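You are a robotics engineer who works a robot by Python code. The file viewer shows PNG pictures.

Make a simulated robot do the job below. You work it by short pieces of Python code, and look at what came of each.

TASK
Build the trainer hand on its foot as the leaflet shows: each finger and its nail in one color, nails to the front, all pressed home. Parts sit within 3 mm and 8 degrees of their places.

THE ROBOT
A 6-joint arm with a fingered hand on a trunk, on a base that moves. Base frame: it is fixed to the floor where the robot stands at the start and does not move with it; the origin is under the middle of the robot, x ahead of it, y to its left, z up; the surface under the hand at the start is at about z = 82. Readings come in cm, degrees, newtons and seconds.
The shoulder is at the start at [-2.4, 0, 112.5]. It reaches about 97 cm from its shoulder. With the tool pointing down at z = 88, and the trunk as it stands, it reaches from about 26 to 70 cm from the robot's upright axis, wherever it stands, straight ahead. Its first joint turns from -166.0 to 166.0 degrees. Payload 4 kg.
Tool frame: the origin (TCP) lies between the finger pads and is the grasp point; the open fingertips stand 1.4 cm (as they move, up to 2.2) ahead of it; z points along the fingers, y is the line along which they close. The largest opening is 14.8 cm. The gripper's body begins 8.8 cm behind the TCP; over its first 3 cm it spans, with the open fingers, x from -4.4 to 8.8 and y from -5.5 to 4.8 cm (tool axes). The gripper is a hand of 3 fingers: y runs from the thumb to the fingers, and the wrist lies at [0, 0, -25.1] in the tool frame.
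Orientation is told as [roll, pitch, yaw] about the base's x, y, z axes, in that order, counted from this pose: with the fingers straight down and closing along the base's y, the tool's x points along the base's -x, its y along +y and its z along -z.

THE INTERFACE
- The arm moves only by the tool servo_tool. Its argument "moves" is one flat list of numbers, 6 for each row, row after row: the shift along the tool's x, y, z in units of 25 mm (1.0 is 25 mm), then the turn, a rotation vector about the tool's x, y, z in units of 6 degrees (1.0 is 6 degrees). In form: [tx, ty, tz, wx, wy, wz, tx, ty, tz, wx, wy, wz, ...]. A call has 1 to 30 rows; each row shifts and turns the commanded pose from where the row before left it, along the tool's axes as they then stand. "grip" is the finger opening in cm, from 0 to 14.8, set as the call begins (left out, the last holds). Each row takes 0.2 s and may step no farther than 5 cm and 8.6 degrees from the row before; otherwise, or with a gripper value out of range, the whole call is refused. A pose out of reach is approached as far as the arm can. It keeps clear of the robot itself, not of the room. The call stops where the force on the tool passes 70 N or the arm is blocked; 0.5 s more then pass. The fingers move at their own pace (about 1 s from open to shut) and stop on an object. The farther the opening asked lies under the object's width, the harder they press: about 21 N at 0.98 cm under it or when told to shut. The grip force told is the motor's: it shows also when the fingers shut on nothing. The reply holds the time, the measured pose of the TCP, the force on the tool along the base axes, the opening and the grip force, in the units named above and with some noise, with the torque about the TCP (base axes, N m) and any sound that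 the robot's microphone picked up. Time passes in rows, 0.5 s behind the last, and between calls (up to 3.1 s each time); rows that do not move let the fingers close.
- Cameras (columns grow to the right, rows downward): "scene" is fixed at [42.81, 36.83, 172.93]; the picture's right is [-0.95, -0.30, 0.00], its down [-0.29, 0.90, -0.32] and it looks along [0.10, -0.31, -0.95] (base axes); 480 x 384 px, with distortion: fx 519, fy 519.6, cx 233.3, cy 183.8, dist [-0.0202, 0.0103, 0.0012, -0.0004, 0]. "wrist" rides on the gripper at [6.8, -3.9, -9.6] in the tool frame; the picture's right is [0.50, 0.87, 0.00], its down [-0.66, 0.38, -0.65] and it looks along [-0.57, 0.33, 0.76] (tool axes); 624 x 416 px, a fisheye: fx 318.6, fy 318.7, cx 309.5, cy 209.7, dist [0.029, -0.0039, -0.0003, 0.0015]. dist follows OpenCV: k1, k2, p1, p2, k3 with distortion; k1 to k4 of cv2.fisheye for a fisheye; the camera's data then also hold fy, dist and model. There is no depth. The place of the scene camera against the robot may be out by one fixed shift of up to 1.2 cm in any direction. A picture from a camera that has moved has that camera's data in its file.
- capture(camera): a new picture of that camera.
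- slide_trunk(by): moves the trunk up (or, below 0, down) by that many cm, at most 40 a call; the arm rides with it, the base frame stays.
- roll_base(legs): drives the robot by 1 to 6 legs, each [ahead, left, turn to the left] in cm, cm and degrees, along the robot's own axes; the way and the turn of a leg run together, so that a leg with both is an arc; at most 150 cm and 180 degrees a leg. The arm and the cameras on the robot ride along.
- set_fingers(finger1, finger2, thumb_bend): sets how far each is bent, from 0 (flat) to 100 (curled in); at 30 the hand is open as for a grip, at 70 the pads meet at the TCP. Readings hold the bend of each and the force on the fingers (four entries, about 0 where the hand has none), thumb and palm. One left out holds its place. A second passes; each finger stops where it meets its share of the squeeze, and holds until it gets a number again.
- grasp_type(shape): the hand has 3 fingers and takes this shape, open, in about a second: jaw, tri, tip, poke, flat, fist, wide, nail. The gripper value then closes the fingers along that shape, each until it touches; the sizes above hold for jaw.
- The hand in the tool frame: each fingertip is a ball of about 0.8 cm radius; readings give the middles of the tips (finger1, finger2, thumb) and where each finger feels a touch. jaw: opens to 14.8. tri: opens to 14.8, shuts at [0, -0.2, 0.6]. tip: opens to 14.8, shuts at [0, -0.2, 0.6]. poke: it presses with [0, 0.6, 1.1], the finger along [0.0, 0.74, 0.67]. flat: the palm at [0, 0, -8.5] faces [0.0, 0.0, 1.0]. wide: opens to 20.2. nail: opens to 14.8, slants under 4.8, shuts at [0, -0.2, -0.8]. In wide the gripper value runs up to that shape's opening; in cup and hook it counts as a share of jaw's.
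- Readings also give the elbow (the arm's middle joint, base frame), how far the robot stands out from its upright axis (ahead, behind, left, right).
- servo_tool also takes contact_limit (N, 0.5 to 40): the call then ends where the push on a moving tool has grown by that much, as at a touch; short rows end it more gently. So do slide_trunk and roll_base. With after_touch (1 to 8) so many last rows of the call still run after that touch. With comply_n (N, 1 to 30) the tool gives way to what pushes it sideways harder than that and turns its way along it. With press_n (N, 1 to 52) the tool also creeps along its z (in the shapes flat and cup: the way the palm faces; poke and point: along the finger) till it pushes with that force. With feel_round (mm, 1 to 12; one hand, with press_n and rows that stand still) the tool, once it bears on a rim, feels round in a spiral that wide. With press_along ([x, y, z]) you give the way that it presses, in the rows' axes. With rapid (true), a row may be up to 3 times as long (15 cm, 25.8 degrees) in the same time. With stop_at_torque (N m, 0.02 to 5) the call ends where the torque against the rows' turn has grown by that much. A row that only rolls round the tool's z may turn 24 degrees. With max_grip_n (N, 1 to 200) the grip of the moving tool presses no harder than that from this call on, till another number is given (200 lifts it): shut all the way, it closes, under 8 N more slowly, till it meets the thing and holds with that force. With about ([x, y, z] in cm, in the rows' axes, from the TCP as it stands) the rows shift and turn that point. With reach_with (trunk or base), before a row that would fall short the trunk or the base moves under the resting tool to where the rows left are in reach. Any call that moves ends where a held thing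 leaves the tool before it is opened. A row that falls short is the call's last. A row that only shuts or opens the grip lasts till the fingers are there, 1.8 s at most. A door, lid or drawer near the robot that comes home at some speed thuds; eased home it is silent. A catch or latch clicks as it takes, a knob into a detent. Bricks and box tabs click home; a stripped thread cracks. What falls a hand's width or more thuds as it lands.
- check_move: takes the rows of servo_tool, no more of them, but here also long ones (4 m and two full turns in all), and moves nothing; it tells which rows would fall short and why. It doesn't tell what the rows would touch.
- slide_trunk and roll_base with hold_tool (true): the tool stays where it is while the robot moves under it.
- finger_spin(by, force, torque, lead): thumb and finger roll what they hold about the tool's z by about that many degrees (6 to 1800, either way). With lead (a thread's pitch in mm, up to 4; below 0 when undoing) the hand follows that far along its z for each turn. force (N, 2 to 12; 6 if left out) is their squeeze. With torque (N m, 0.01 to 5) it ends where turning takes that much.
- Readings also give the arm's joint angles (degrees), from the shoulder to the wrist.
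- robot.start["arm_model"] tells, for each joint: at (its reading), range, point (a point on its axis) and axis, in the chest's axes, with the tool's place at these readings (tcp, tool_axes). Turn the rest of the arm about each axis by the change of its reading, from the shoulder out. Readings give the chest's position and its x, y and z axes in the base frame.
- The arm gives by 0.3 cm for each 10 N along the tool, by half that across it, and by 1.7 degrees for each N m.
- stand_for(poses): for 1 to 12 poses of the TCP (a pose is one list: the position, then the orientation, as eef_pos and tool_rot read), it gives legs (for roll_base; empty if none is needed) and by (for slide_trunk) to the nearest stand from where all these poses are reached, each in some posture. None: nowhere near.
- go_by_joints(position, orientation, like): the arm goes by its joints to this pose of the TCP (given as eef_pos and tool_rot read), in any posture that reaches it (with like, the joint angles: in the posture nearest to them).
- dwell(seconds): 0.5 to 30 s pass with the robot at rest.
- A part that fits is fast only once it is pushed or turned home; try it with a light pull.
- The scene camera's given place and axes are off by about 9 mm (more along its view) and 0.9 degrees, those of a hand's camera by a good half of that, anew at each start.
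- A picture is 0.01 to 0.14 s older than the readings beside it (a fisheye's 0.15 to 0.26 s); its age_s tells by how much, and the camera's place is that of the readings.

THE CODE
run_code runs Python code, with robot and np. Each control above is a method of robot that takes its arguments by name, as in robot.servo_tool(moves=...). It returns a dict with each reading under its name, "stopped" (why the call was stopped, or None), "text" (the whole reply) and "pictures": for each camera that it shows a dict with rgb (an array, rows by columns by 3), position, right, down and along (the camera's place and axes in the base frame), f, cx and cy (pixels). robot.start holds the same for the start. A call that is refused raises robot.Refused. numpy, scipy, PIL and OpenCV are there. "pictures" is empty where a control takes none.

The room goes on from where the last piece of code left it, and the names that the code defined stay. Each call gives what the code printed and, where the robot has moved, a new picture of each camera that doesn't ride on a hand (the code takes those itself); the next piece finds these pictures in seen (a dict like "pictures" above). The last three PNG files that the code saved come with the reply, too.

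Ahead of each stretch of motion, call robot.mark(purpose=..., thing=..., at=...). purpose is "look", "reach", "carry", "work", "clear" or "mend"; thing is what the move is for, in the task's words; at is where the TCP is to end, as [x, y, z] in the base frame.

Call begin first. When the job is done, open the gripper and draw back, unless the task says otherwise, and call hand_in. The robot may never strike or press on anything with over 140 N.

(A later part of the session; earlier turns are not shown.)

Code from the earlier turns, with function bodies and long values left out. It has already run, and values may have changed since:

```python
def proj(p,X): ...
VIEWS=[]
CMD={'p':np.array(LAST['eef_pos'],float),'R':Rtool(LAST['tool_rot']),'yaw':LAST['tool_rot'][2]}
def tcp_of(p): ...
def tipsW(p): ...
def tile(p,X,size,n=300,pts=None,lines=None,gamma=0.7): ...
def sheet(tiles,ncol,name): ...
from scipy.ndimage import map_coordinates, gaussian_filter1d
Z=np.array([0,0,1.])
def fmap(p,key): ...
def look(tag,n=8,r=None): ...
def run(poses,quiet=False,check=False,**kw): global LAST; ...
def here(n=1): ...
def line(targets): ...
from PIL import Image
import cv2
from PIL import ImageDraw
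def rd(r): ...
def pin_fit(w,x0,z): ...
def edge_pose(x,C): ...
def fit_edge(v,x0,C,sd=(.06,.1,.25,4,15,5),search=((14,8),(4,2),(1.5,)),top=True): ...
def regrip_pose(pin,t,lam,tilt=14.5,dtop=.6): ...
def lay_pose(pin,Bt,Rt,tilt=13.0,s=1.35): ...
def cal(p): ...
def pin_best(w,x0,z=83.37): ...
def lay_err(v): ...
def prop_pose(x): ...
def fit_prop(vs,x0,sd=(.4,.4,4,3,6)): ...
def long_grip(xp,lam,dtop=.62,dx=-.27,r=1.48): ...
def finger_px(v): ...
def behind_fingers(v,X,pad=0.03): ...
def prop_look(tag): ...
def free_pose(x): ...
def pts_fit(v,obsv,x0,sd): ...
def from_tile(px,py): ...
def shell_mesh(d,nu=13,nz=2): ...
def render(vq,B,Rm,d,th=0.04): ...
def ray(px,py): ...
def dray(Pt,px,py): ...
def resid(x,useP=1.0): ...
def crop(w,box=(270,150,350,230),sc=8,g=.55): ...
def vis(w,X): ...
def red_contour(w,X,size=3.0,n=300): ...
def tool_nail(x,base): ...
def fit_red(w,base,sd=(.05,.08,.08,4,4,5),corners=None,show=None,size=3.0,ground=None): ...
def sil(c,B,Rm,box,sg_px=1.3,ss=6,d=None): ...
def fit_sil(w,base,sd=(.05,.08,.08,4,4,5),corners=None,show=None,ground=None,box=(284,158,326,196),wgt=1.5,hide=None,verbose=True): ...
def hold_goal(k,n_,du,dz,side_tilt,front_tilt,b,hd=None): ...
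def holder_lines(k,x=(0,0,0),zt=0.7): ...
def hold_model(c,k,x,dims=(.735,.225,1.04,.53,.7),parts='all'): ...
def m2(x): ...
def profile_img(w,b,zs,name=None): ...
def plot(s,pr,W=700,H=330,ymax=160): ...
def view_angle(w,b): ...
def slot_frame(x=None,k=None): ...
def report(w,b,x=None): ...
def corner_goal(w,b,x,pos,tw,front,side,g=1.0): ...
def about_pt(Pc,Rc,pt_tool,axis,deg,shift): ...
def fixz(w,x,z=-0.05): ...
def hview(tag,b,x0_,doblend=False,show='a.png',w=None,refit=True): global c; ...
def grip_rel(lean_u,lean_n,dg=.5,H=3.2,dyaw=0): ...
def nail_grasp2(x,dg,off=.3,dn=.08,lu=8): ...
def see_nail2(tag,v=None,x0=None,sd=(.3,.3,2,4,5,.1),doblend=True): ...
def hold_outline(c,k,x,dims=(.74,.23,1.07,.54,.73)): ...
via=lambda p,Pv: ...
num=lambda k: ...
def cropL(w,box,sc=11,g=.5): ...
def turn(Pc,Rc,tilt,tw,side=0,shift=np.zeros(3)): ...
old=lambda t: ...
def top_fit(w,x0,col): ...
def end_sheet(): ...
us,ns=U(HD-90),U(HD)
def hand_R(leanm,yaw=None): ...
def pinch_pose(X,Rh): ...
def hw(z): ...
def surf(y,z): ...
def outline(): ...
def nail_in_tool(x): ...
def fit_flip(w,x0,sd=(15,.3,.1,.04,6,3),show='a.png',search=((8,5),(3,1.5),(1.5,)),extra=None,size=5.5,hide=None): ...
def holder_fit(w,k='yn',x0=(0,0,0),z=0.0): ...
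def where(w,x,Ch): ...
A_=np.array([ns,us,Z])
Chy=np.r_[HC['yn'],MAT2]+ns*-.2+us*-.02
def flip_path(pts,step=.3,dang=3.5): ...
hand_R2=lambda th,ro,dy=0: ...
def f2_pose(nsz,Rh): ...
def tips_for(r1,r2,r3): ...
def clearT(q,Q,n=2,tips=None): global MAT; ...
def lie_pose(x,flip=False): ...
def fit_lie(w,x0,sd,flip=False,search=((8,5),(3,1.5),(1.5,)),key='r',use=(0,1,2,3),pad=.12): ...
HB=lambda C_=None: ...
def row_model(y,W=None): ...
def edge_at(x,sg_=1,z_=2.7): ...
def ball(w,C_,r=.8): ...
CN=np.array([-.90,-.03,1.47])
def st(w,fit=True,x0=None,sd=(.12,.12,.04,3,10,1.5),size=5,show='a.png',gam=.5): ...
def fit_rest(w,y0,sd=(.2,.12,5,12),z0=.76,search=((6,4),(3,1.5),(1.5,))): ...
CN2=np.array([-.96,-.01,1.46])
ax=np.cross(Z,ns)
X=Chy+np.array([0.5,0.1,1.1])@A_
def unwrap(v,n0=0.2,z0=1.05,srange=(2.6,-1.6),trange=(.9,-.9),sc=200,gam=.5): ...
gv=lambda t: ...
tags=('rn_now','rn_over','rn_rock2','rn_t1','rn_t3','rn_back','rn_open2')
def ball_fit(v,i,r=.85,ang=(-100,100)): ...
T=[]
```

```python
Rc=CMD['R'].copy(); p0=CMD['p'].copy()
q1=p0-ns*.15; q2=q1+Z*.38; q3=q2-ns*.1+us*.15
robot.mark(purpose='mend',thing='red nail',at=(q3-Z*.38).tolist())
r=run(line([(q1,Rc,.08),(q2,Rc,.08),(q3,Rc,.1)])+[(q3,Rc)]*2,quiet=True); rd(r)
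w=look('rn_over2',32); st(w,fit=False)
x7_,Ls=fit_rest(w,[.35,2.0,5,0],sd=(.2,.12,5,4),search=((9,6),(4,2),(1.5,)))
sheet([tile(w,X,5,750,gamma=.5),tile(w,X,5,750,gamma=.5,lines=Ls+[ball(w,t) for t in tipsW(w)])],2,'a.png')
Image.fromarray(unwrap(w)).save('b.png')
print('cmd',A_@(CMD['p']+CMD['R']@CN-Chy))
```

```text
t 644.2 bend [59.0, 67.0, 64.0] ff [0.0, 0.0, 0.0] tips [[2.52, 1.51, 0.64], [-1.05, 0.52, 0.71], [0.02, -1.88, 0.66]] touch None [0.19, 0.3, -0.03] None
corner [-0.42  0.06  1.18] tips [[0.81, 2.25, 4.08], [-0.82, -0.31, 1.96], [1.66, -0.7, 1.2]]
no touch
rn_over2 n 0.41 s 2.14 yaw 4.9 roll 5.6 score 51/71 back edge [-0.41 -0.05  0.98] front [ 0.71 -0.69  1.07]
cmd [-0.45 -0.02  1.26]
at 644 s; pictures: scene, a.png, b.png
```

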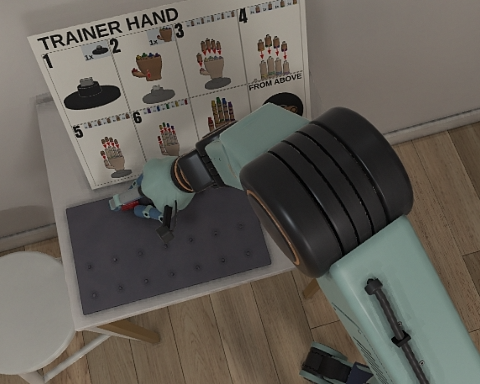

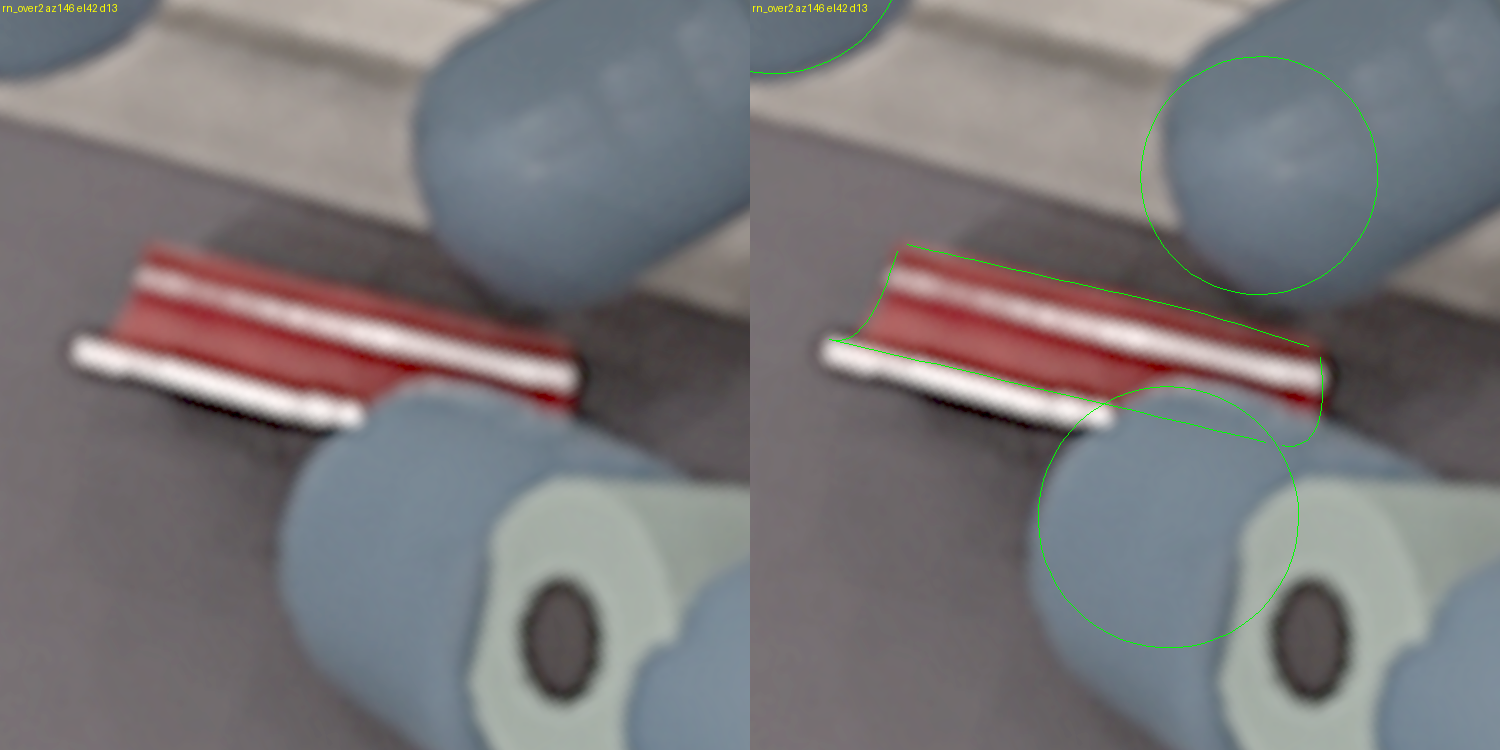

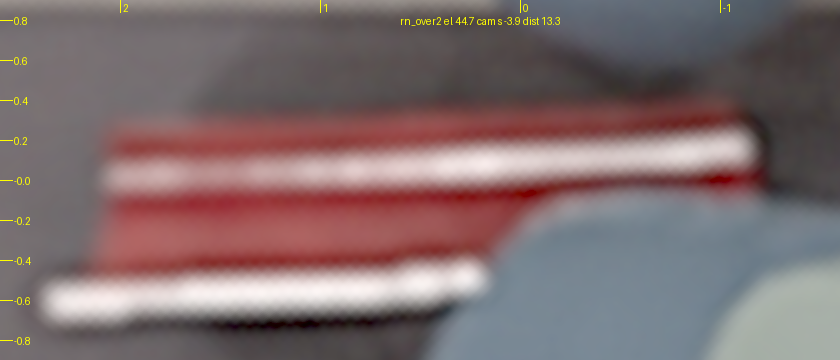

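```python
def back_edge(v,s_=0.,z_=1.04,n0=.2,z0=1.05):
    im=unwrap(v,gam=1.).astype(float); red=im[...,0]-(im[...,1]+im[...,2])/2; out=[]
    c=cal(v); cp=A_@(c['position']-Chy); el=np.arctan2(cp[2]-z0,cp[0]-n0)
    for S in np.arange(1.6,.1,-.25):
        x=int((2.6-S)*200); pr=gaussian_filter1d(red[30:,x-20:x+20].mean(1),3); base=np.median(pr[:25]); j0=np.argmax(pr>base+25); pk=pr[j0:j0+25].max(); j=np.argmax(pr>(base+pk)/2); out.append((S,.9-(j+30)/200))
    o=np.array(out); t=np.polyval(np.polyfit(o[:,0],o[:,1],1),s_); return t,n0-(t-(z_-z0)*np.cos(el))/np.sin(el)
for t,s_,z_ in (('rn_now',-.4,1.04),('rn_over',-.4,1.04),('rn_open2',-.33,.8),('rn_over2',.06,1.04)):
    v=gv(t); P,R=tcp_of(v); cn=A_@(P+R@CN-Chy); be=back_edge(v,s_,z_); print(t,cn,be,'inside %.2f'%(cn[0]-be[1]))
q=CMD['p']+ns*.13-us*.15-Z*.1
r=run(line([(q,Rc,.11)])+[(q,Rc)]*2,quiet=True); rd(r)
w=look('rn_over3',32); P,R=tcp_of(w); cn=A_@(P+R@CN-Chy); be=back_edge(w,cn[1]); print(cn,be,'inside %.2f'%(cn[0]-be[1]),'cmd',A_@(CMD['p']+CMD['R']@CN-Chy))
sheet([unwrap(gv('rn_over2')),unwrap(w)],1,'a.png')
```

```text
rn_now [-0.34 -0.4   0.8 ] (np.float64(0.38385714285714273), np.float64(-0.298922239822251)) inside -0.04
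rn_over [-0.1  -0.41  1.11] (np.float64(0.3408571428571428), np.float64(-0.2438392431617692)) inside 0.15
rn_open2 [-0.13 -0.33  0.78] (np.float64(0.06499428571428562), np.float64(-0.16830248948785664)) inside 0.04
rn_over2 [-0.42  0.06  1.18] (np.float64(0.3429561904761905), np.float64(-0.2978983258440612)) inside -0.13
t 645.3 bend [59.0, 67.0, 64.0] ff [0.1, 0.1, 0.1] tips [[2.52, 1.51, 0.64], [-1.05, 0.52, 0.71], [0.02, -1.88, 0.66]] touch None [-0.23, 0.19, 0.15] None
[-0.31 -0.27  1.16] (np.float64(0.33202154160936836), np.float64(-0.2850470506026728)) inside -0.03 cmd [-0.32 -0.17  1.16]
at 645 s; pictures: scene, a.png
```

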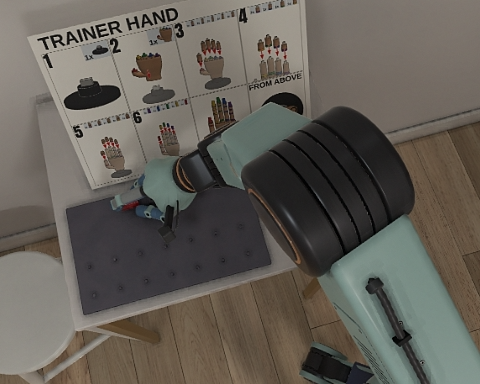

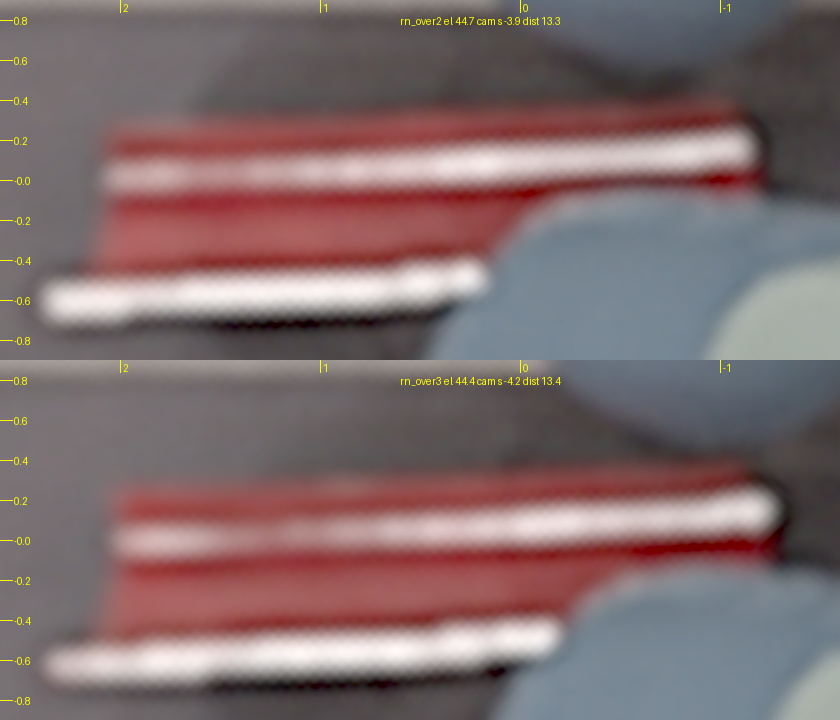

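```python
q1=CMD['p']+ns*.09+us*.06-Z*.06; q2=q1-Z*.28
r=run(line([(q1,Rc,.13),(q2,Rc,.1)])+[(q2,Rc)]*3,quiet=True); rd(r)
w=look('rn_rock3',32); st(w,fit=False); print('cmd',A_@(CMD['p']+CMD['R']@CN-Chy))
sheet([unwrap(gv('rn_open2')),unwrap(w)],1,'b.png')
```

```text
t 647.0 bend [59.0, 67.0, 64.0] ff [0.0, 0.1, 3.0] tips [[2.52, 1.51, 0.64], [-1.05, 0.52, 0.71], [0.02, -1.88, 0.66]] touch [-, -, [-0.43, -2.0, 1.49]] [0.32, -0.09, 2.03] None
corner [-0.18 -0.31  0.91] tips [[1.06, 1.88, 3.82], [-0.58, -0.68, 1.69], [1.91, -1.06, 0.93]]
touch [[1.59, -0.83, 0.07]]
cmd [-0.23 -0.11  0.82]
at 647 s; pictures: scene, a.png, b.png
```

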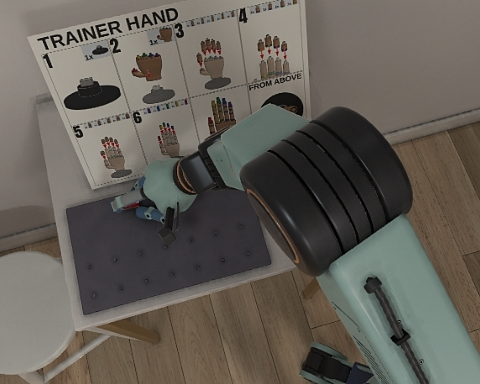

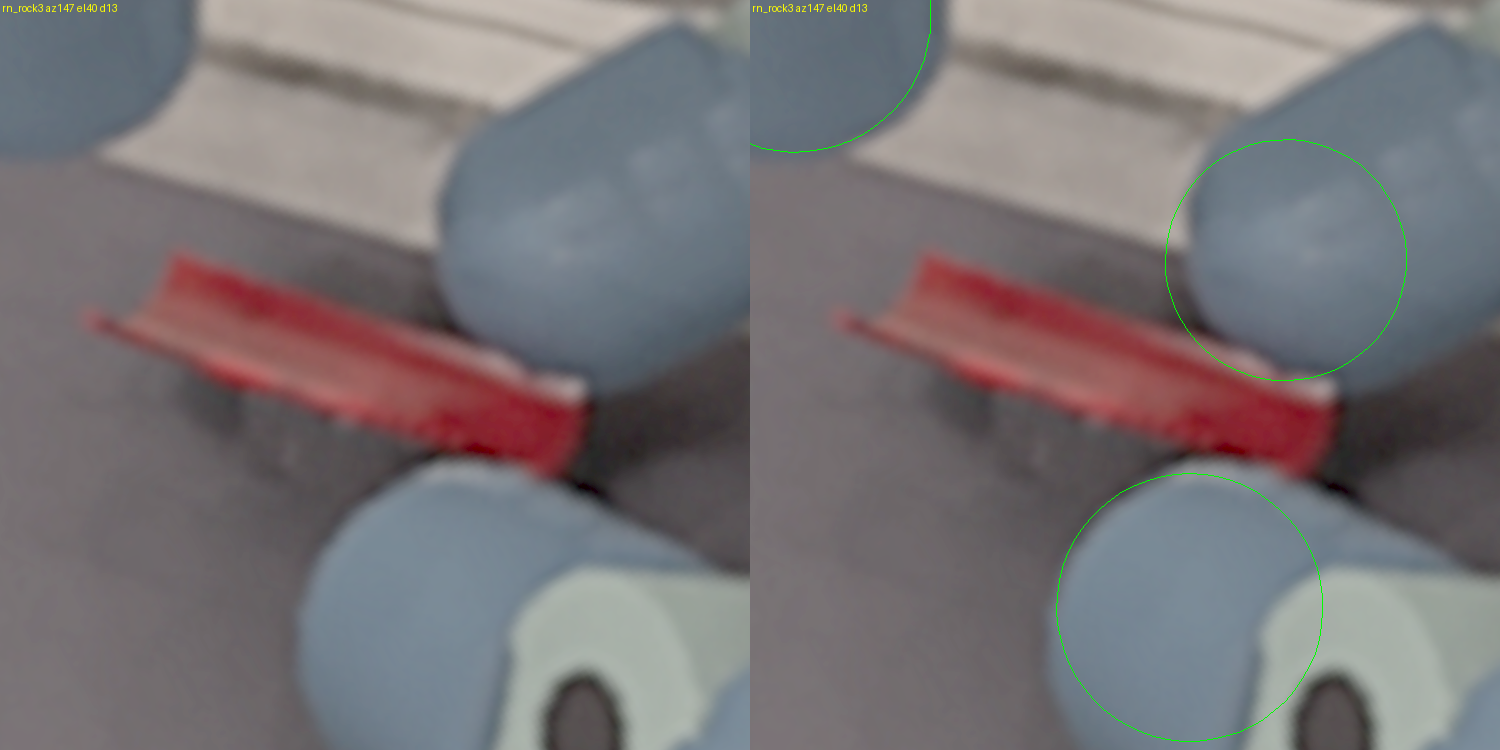

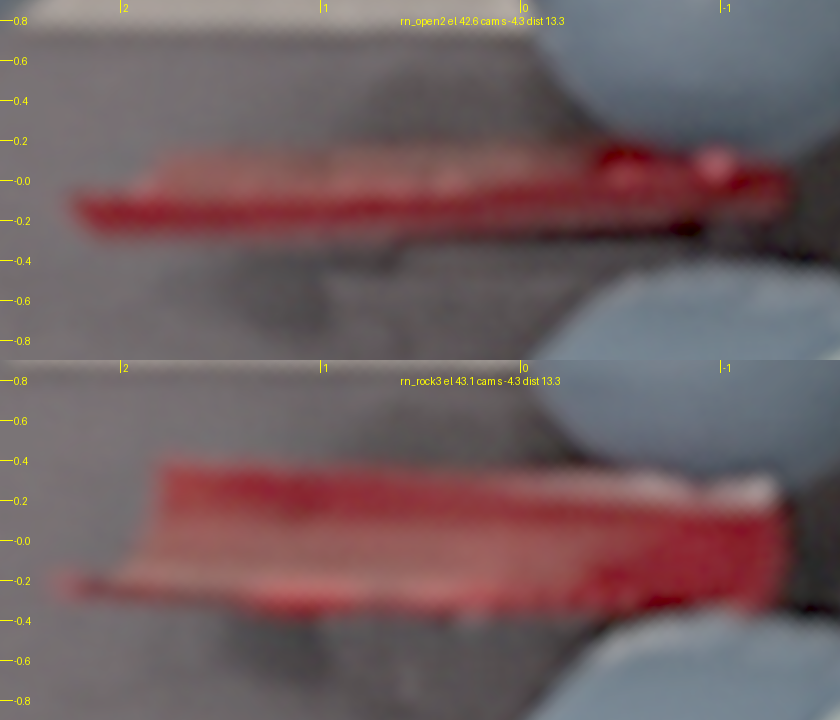

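```python
LAST=r=robot.set_fingers(thumb_bend=66.3); rd(r)
sh=us*.12+ns*.05
poses=[about_pt(CMD['p'],CMD['R'],CN2,ax,7*f,sh*f) for f in (.15,.4,.65,.88,1)]
robot.mark(purpose='mend',thing='red nail',at=poses[-1][0].tolist())
r=run(poses+[poses[-1]]*3,quiet=True); rd(r)
w=look('rn_n1',32); st(w,fit=False); print('cmd',A_@(CMD['p']+CMD['R']@CN-Chy))
sheet([unwrap(gv('rn_rock3')),unwrap(w)],1,'b.png')
```

```text
t 648.5 bend [59.0, 67.0, 67.0] ff [0.0, 0.5, 0.0] tips [[2.52, 1.51, 0.64], [-1.05, 0.52, 0.71], [-0.05, -1.5, 0.62]] touch [-, [-1.23, -0.02, 1.35], -] [-0.34, 0.16, 1.45] None
t 650.6 bend [59.0, 66.0, 66.0] ff [0.0, 0.2, 0.7] tips [[2.52, 1.51, 0.64], [-1.21, 0.49, 0.89], [-0.05, -1.4, 0.58]] touch [-, -, [-0.46, -1.62, 1.47]] [-0.32, -0.21, 1.8] None
corner [-0.12 -0.18  0.73] tips [[1.46, 2.01, 3.46], [-0.55, -0.54, 1.35], [1.6, -0.83, 0.82]]
touch [[1.26, -0.58, -0.09]]
cmd [-0.18  0.01  0.82]
at 651 s; pictures: scene, a.png, b.png
```

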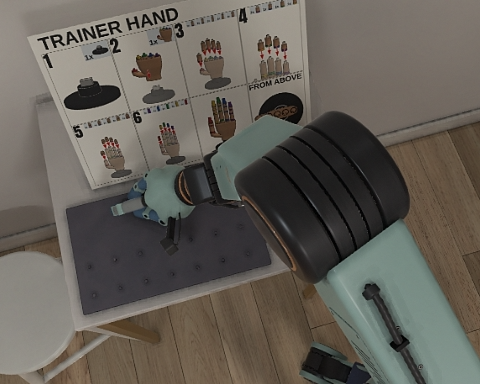

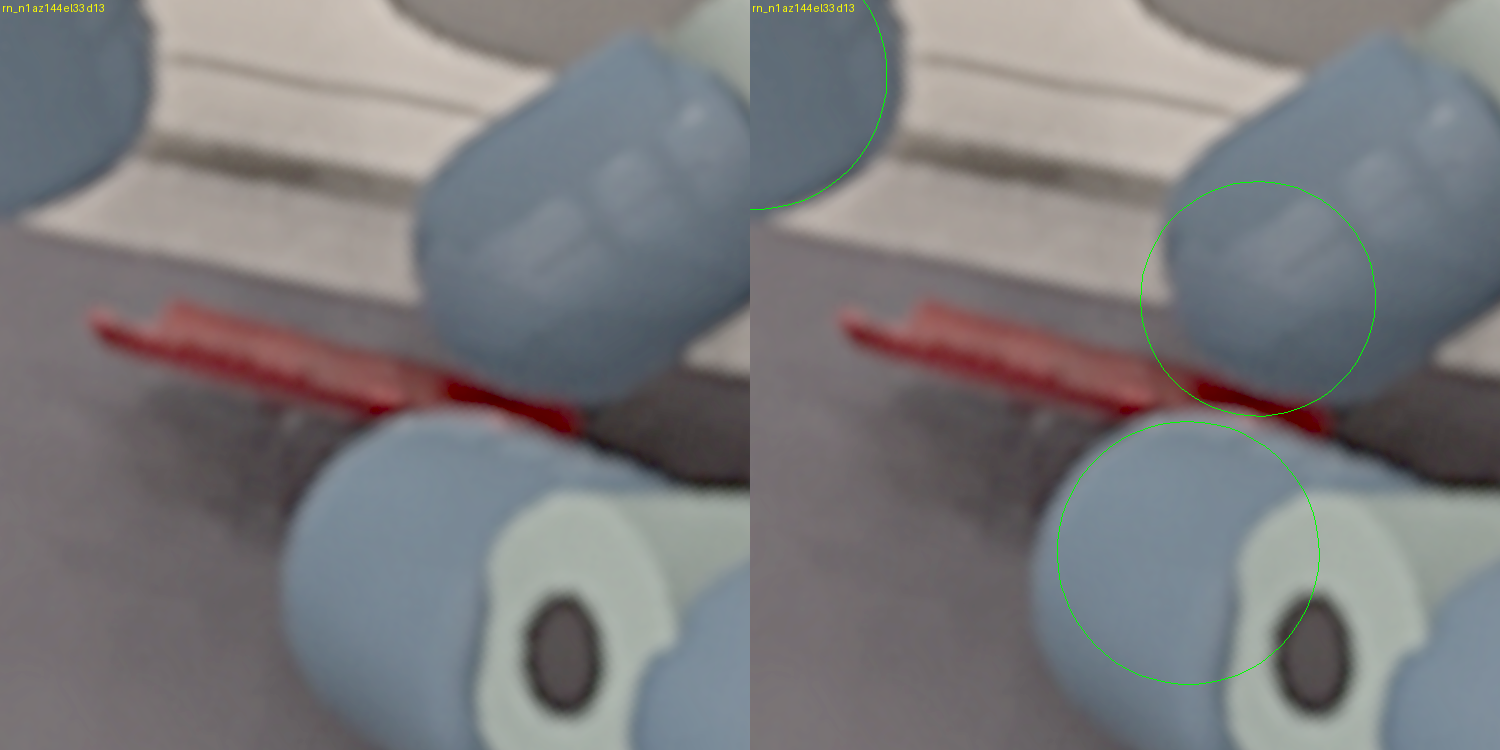

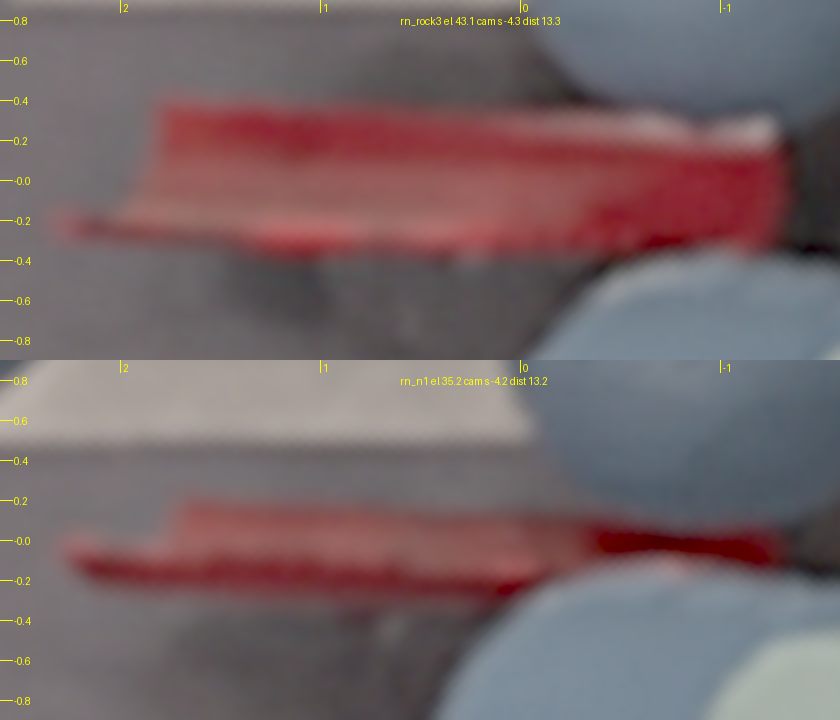

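```python
LAST=r=robot.set_fingers(thumb_bend=68.8); rd(r)
r=run(here(1),quiet=True); rd(r)
w=look('rn_n2',32); st(w,fit=False)
sheet([unwrap(gv('rn_n1')),unwrap(w)],1,'b.png')
```

```text
t 651.5 bend [59.0, 66.0, 68.0] ff [0.1, 0.2, 0.0] tips [[2.52, 1.51, 0.64], [-1.29, 0.63, 0.86], [0.02, -1.15, 0.61]] touch None [-0.22, -0.07, 0.47] None
t 651.8 bend [59.0, 66.0, 68.0] ff [0.0, 0.2, 0.1] tips [[2.52, 1.51, 0.64], [-1.29, 0.63, 0.86], [0.02, -1.15, 0.61]] touch None [0.21, 0.27, 0.35] None
corner [-0.12 -0.17  0.71] tips [[1.46, 2.02, 3.44], [-0.7, -0.54, 1.41], [1.47, -0.66, 0.96]]
no touch
at 652 s; pictures: scene, a.png, b.png
```

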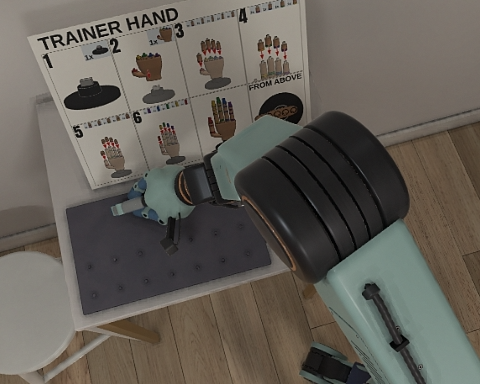

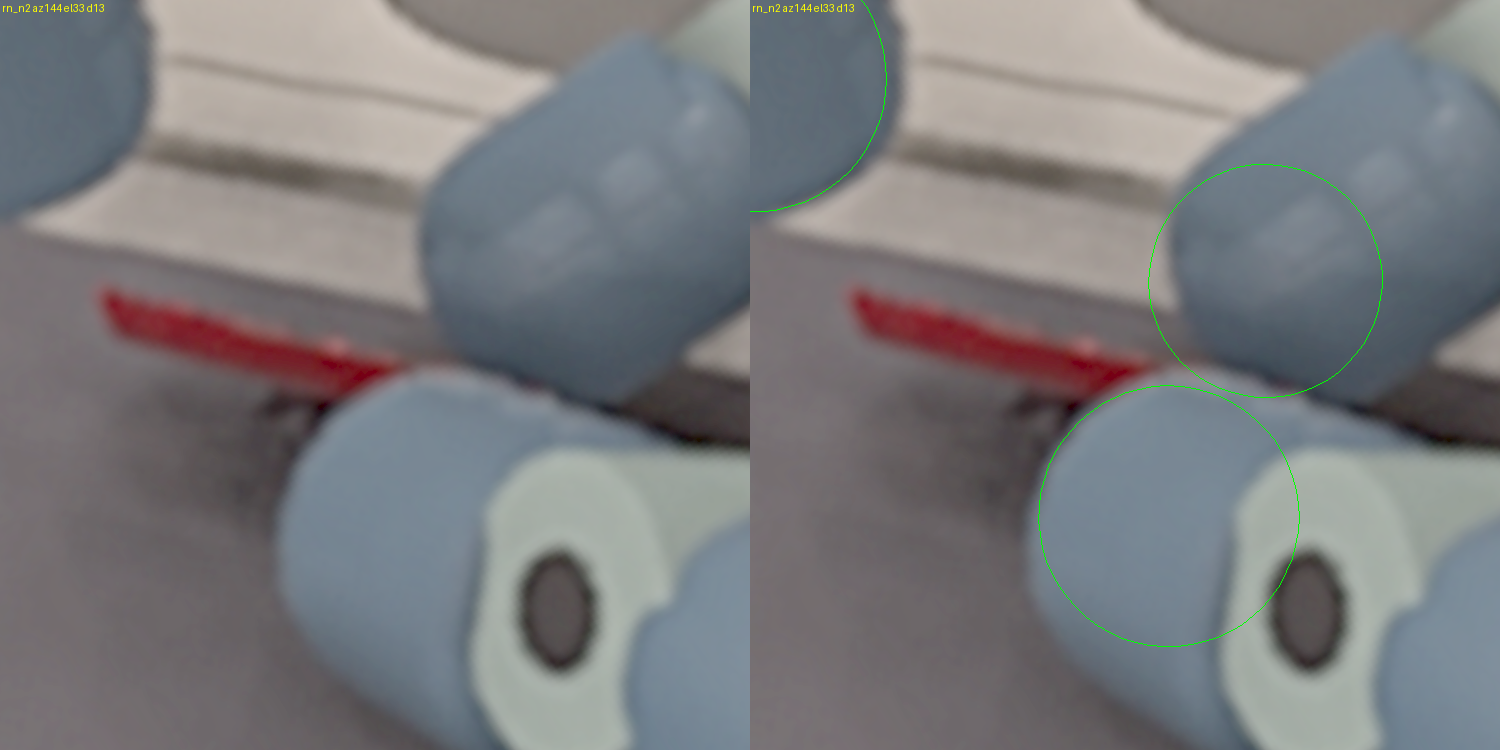

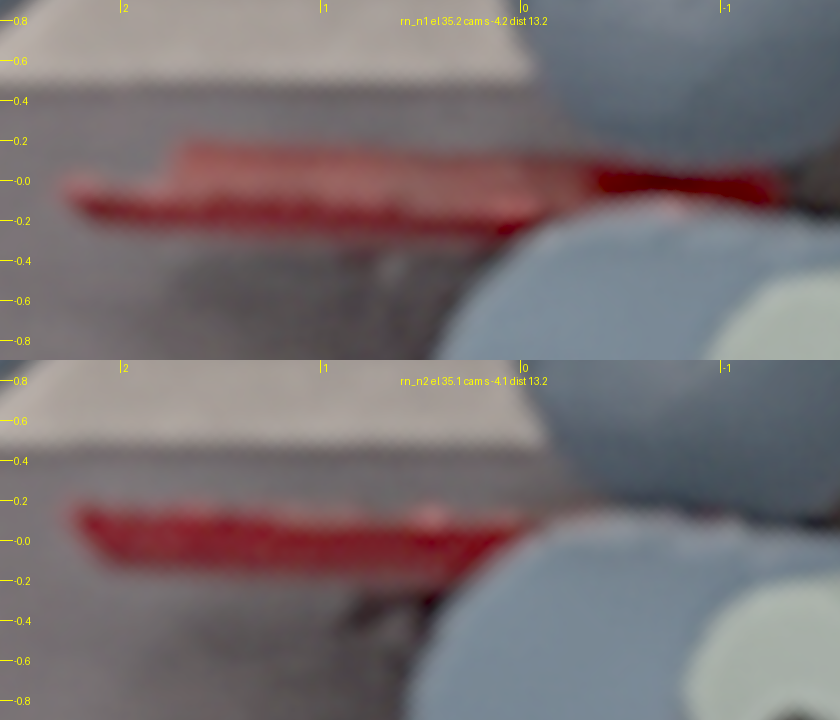

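```python
LAST=r=robot.set_fingers(finger2=68.2); rd(r)
r=run(here(1),quiet=True); rd(r)
w=look('rn_n3',32); st(w,fit=False)
sheet([unwrap(gv('rn_n2')),unwrap(w)],1,'b.png')
```

```text
t 652.7 bend [59.0, 68.0, 68.0] ff [0.1, 0.1, 0.0] tips [[2.52, 1.51, 0.64], [-1.04, 0.61, 0.64], [0.02, -1.15, 0.61]] touch None [0.08, 0.07, 0.0] None
t 653.0 bend [59.0, 68.0, 68.0] ff [0.0, 0.2, 0.0] tips [[2.52, 1.51, 0.64], [-1.04, 0.61, 0.64], [0.02, -1.15, 0.61]] touch None [0.1, 0.23, -0.08] None
corner [-0.13 -0.17  0.7 ] tips [[1.45, 2.02, 3.43], [-0.47, -0.54, 1.63], [1.47, -0.65, 0.95]]
no touch
at 653 s; pictures: scene, a.png, b.png
```

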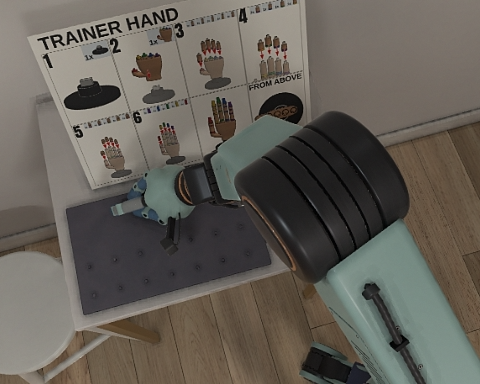

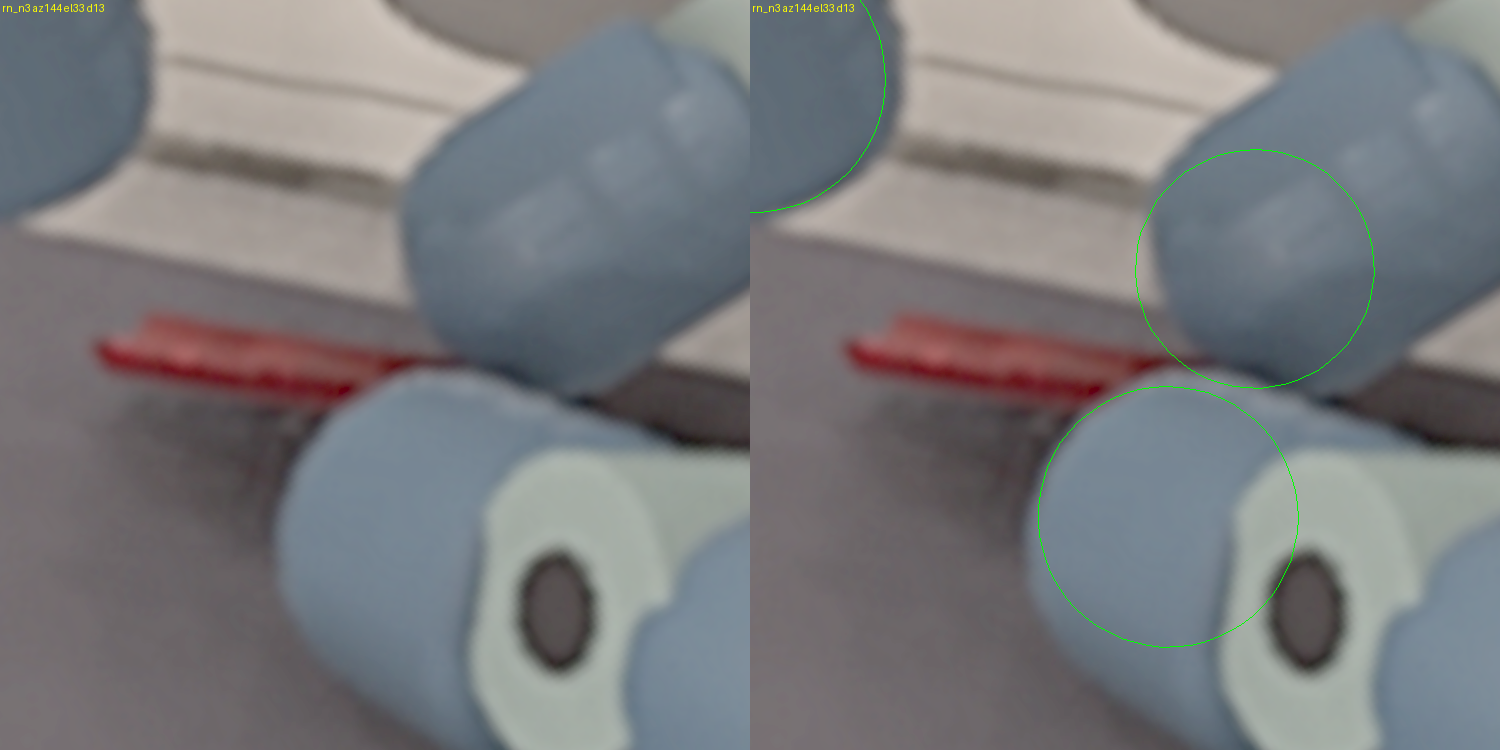

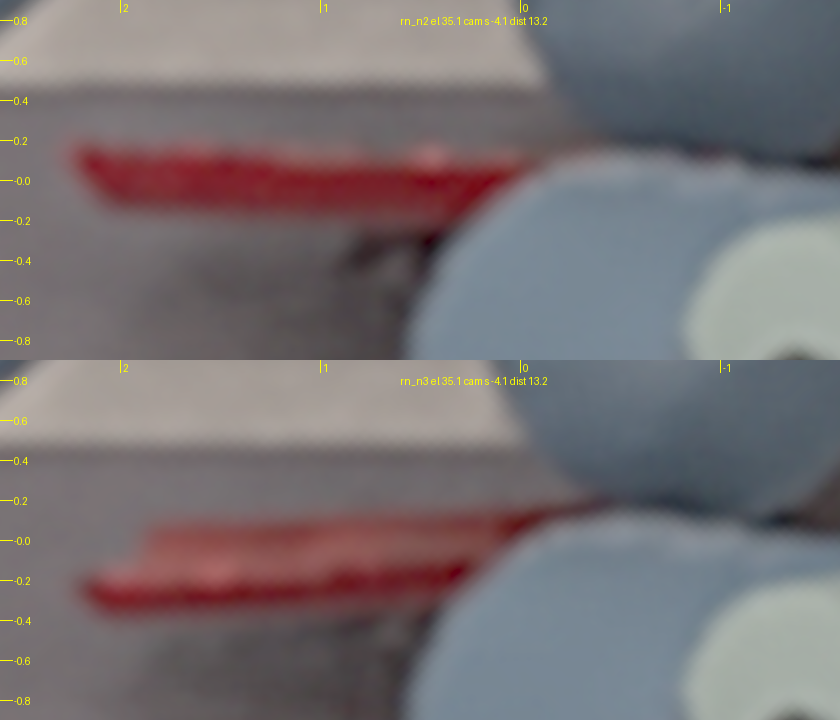

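```python
Rc=CMD['R'].copy(); q=CMD['p']-Z*.11
r=run(line([(q,Rc,.06)])+[(q,Rc)]*3,quiet=True); rd(r)
w=look('rn_n4',32); st(w,fit=False)
sheet([unwrap(gv('rn_n3')),unwrap(w)],1,'b.png')
```

```text
t 654.2 bend [59.0, 67.0, 68.0] ff [0.0, 2.0, 0.0] tips [[2.52, 1.51, 0.64], [-1.2, 0.63, 0.66], [0.02, -1.15, 0.61]] touch [-, [-1.15, 0.08, 1.38], -] [0.33, -0.8, 0.55] None
corner [-0.13 -0.07  0.68] tips [[1.45, 2.12, 3.42], [-0.6, -0.51, 1.55], [1.47, -0.55, 0.93]]
touch [[-0.36, -0.23, 0.73]]
at 654 s; pictures: scene, a.png, b.png
```

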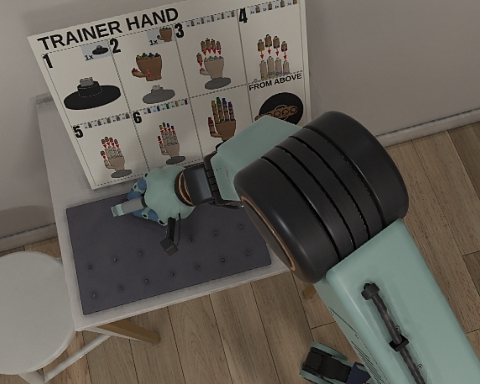

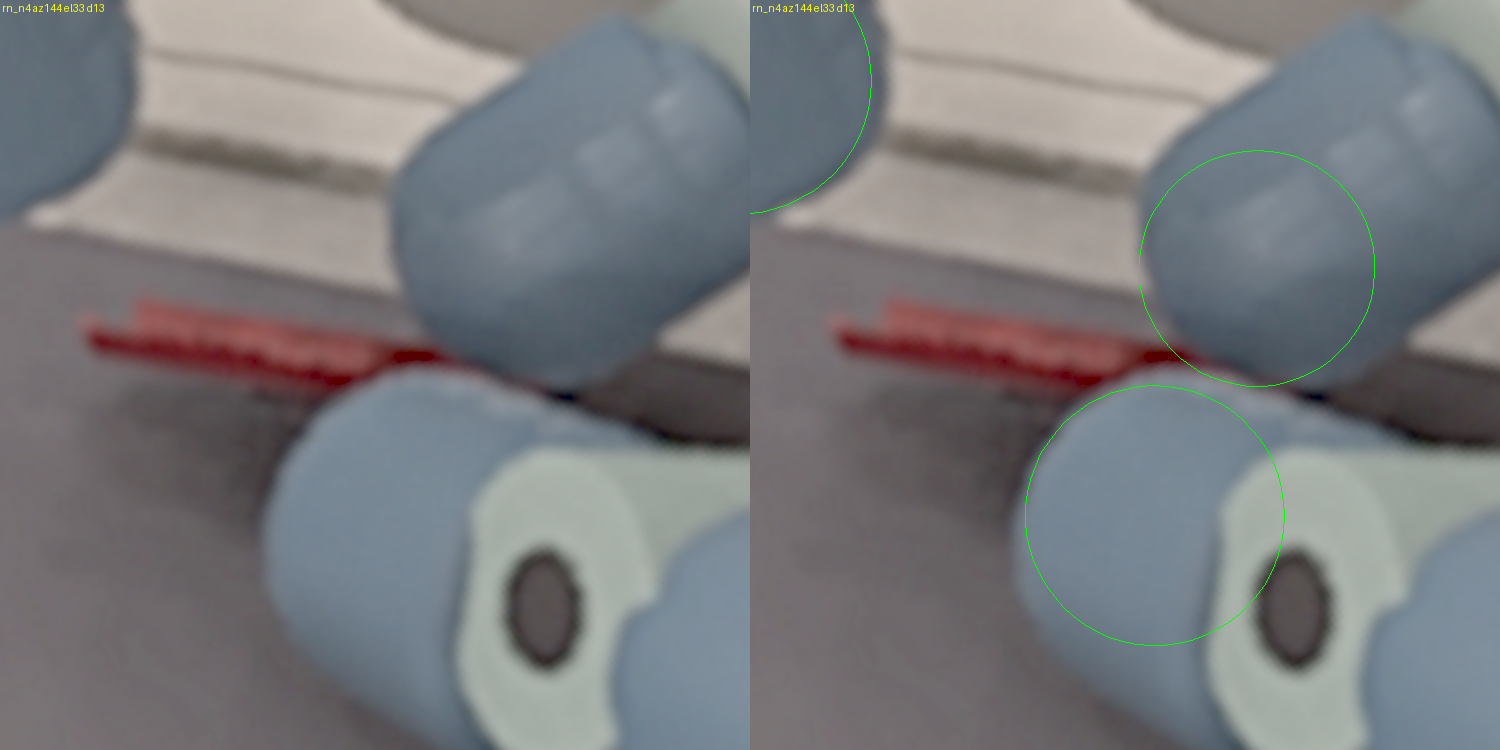

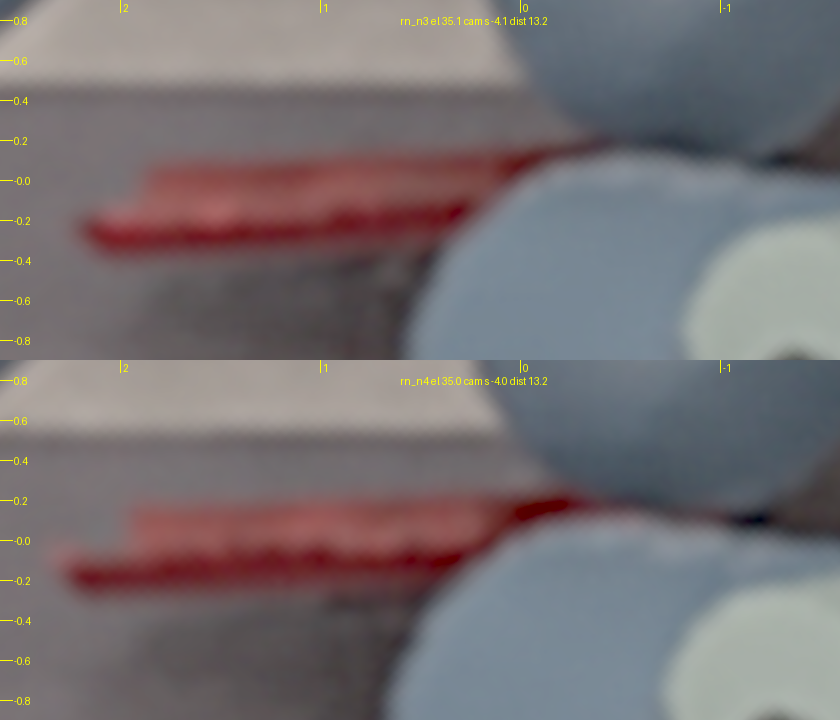

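```python
LAST=r=robot.set_fingers(finger2=68.6,thumb_bend=70); rd(r)
r=run(here(1),quiet=True); rd(r)
w=look('rn_n5',32); st(w,fit=False)
sheet([unwrap(gv('rn_n4')),unwrap(w)],1,'b.png')
```

```text
t 655.5 bend [59.0, 67.0, 70.0] ff [0.0, 1.5, 2.0] tips [[2.52, 1.51, 0.64], [-1.2, 0.63, 0.66], [-0.01, -0.83, 0.7]] touch [-, [-1.1, 0.13, 1.27], [-0.41, -0.44, 0.93]] [0.09, -0.27, 0.7] None
t 655.8 bend [59.0, 68.0, 70.0] ff [0.0, 1.3, 1.5] tips [[2.52, 1.51, 0.64], [-1.2, 0.63, 0.66], [-0.02, -0.89, 0.69]] touch [-, [-1.15, 0.05, 1.22], [-0.42, -0.59, 1.05]] [0.09, 0.22, 1.12] None
corner [-0.07 -0.14  0.73] tips [[1.51, 2.05, 3.46], [-0.54, -0.58, 1.6], [1.31, -0.48, 1.07]]
touch [[-0.24, -0.42, 0.87], [0.74, -0.36, 0.85]]
at 656 s; pictures: scene, a.png, b.png
```

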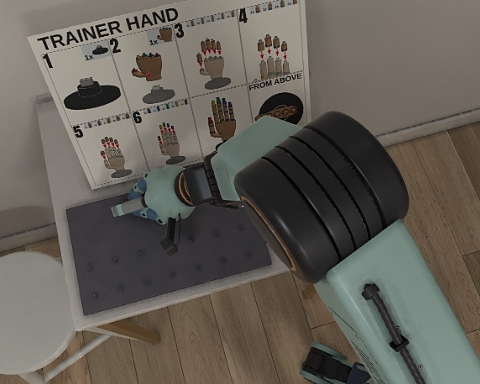

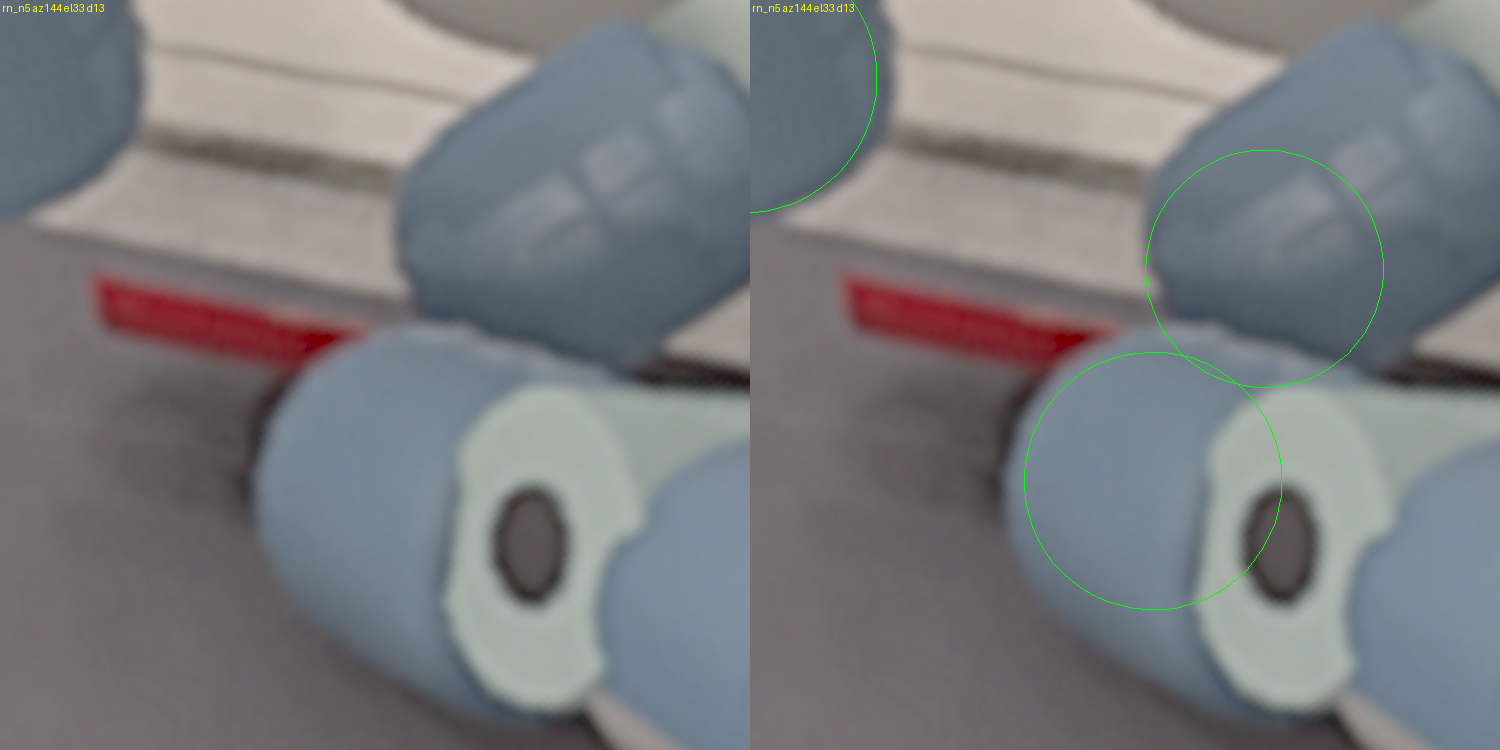

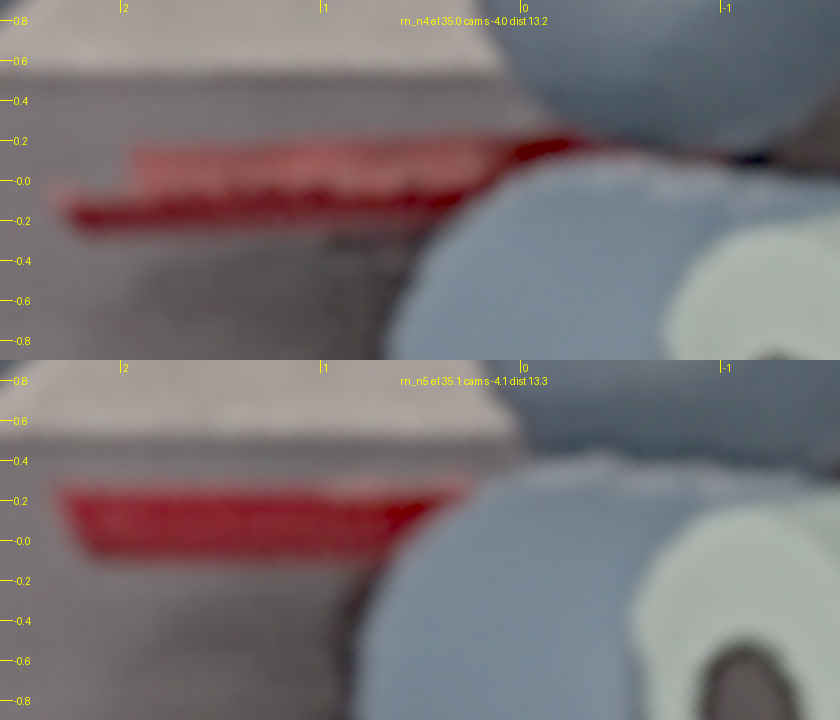

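```python
LAST=r=robot.set_fingers(finger2=70,thumb_bend=70); rd(r)
r=run(here(1),quiet=True); rd(r)
w=look('rn_n6',32); st(w,fit=False)
sheet([unwrap(gv('rn_n5')),unwrap(w)],1,'b.png')
```

```text
t 657.1 bend [59.0, 67.0, 70.0] ff [0.1, 1.9, 1.4] tips [[2.52, 1.51, 0.64], [-0.97, 0.59, 0.74], [0.1, -0.78, 0.58]] touch [-, [-0.95, -0.02, 1.1], [-0.51, -0.48, 0.86]] [-0.29, 0.42, 1.38] None
t 657.6 bend [59.0, 68.0, 69.0] ff [0.0, 3.1, 1.3] tips [[2.52, 1.51, 0.64], [-1.01, 0.48, 0.7], [-0.03, -0.85, 0.54]] touch [-, [-0.95, -0.01, 1.26], [-0.5, -0.48, 0.83]] [1.19, -0.59, 1.5] None
corner [-0.07 -0.13  0.78] tips [[1.51, 2.06, 3.51], [-0.32, -0.5, 1.6], [1.3, -0.57, 1.24]]
touch [[-0.07, -0.3, 0.92], [0.66, -0.51, 1.1]]
at 658 s; pictures: scene, a.png, b.png
```

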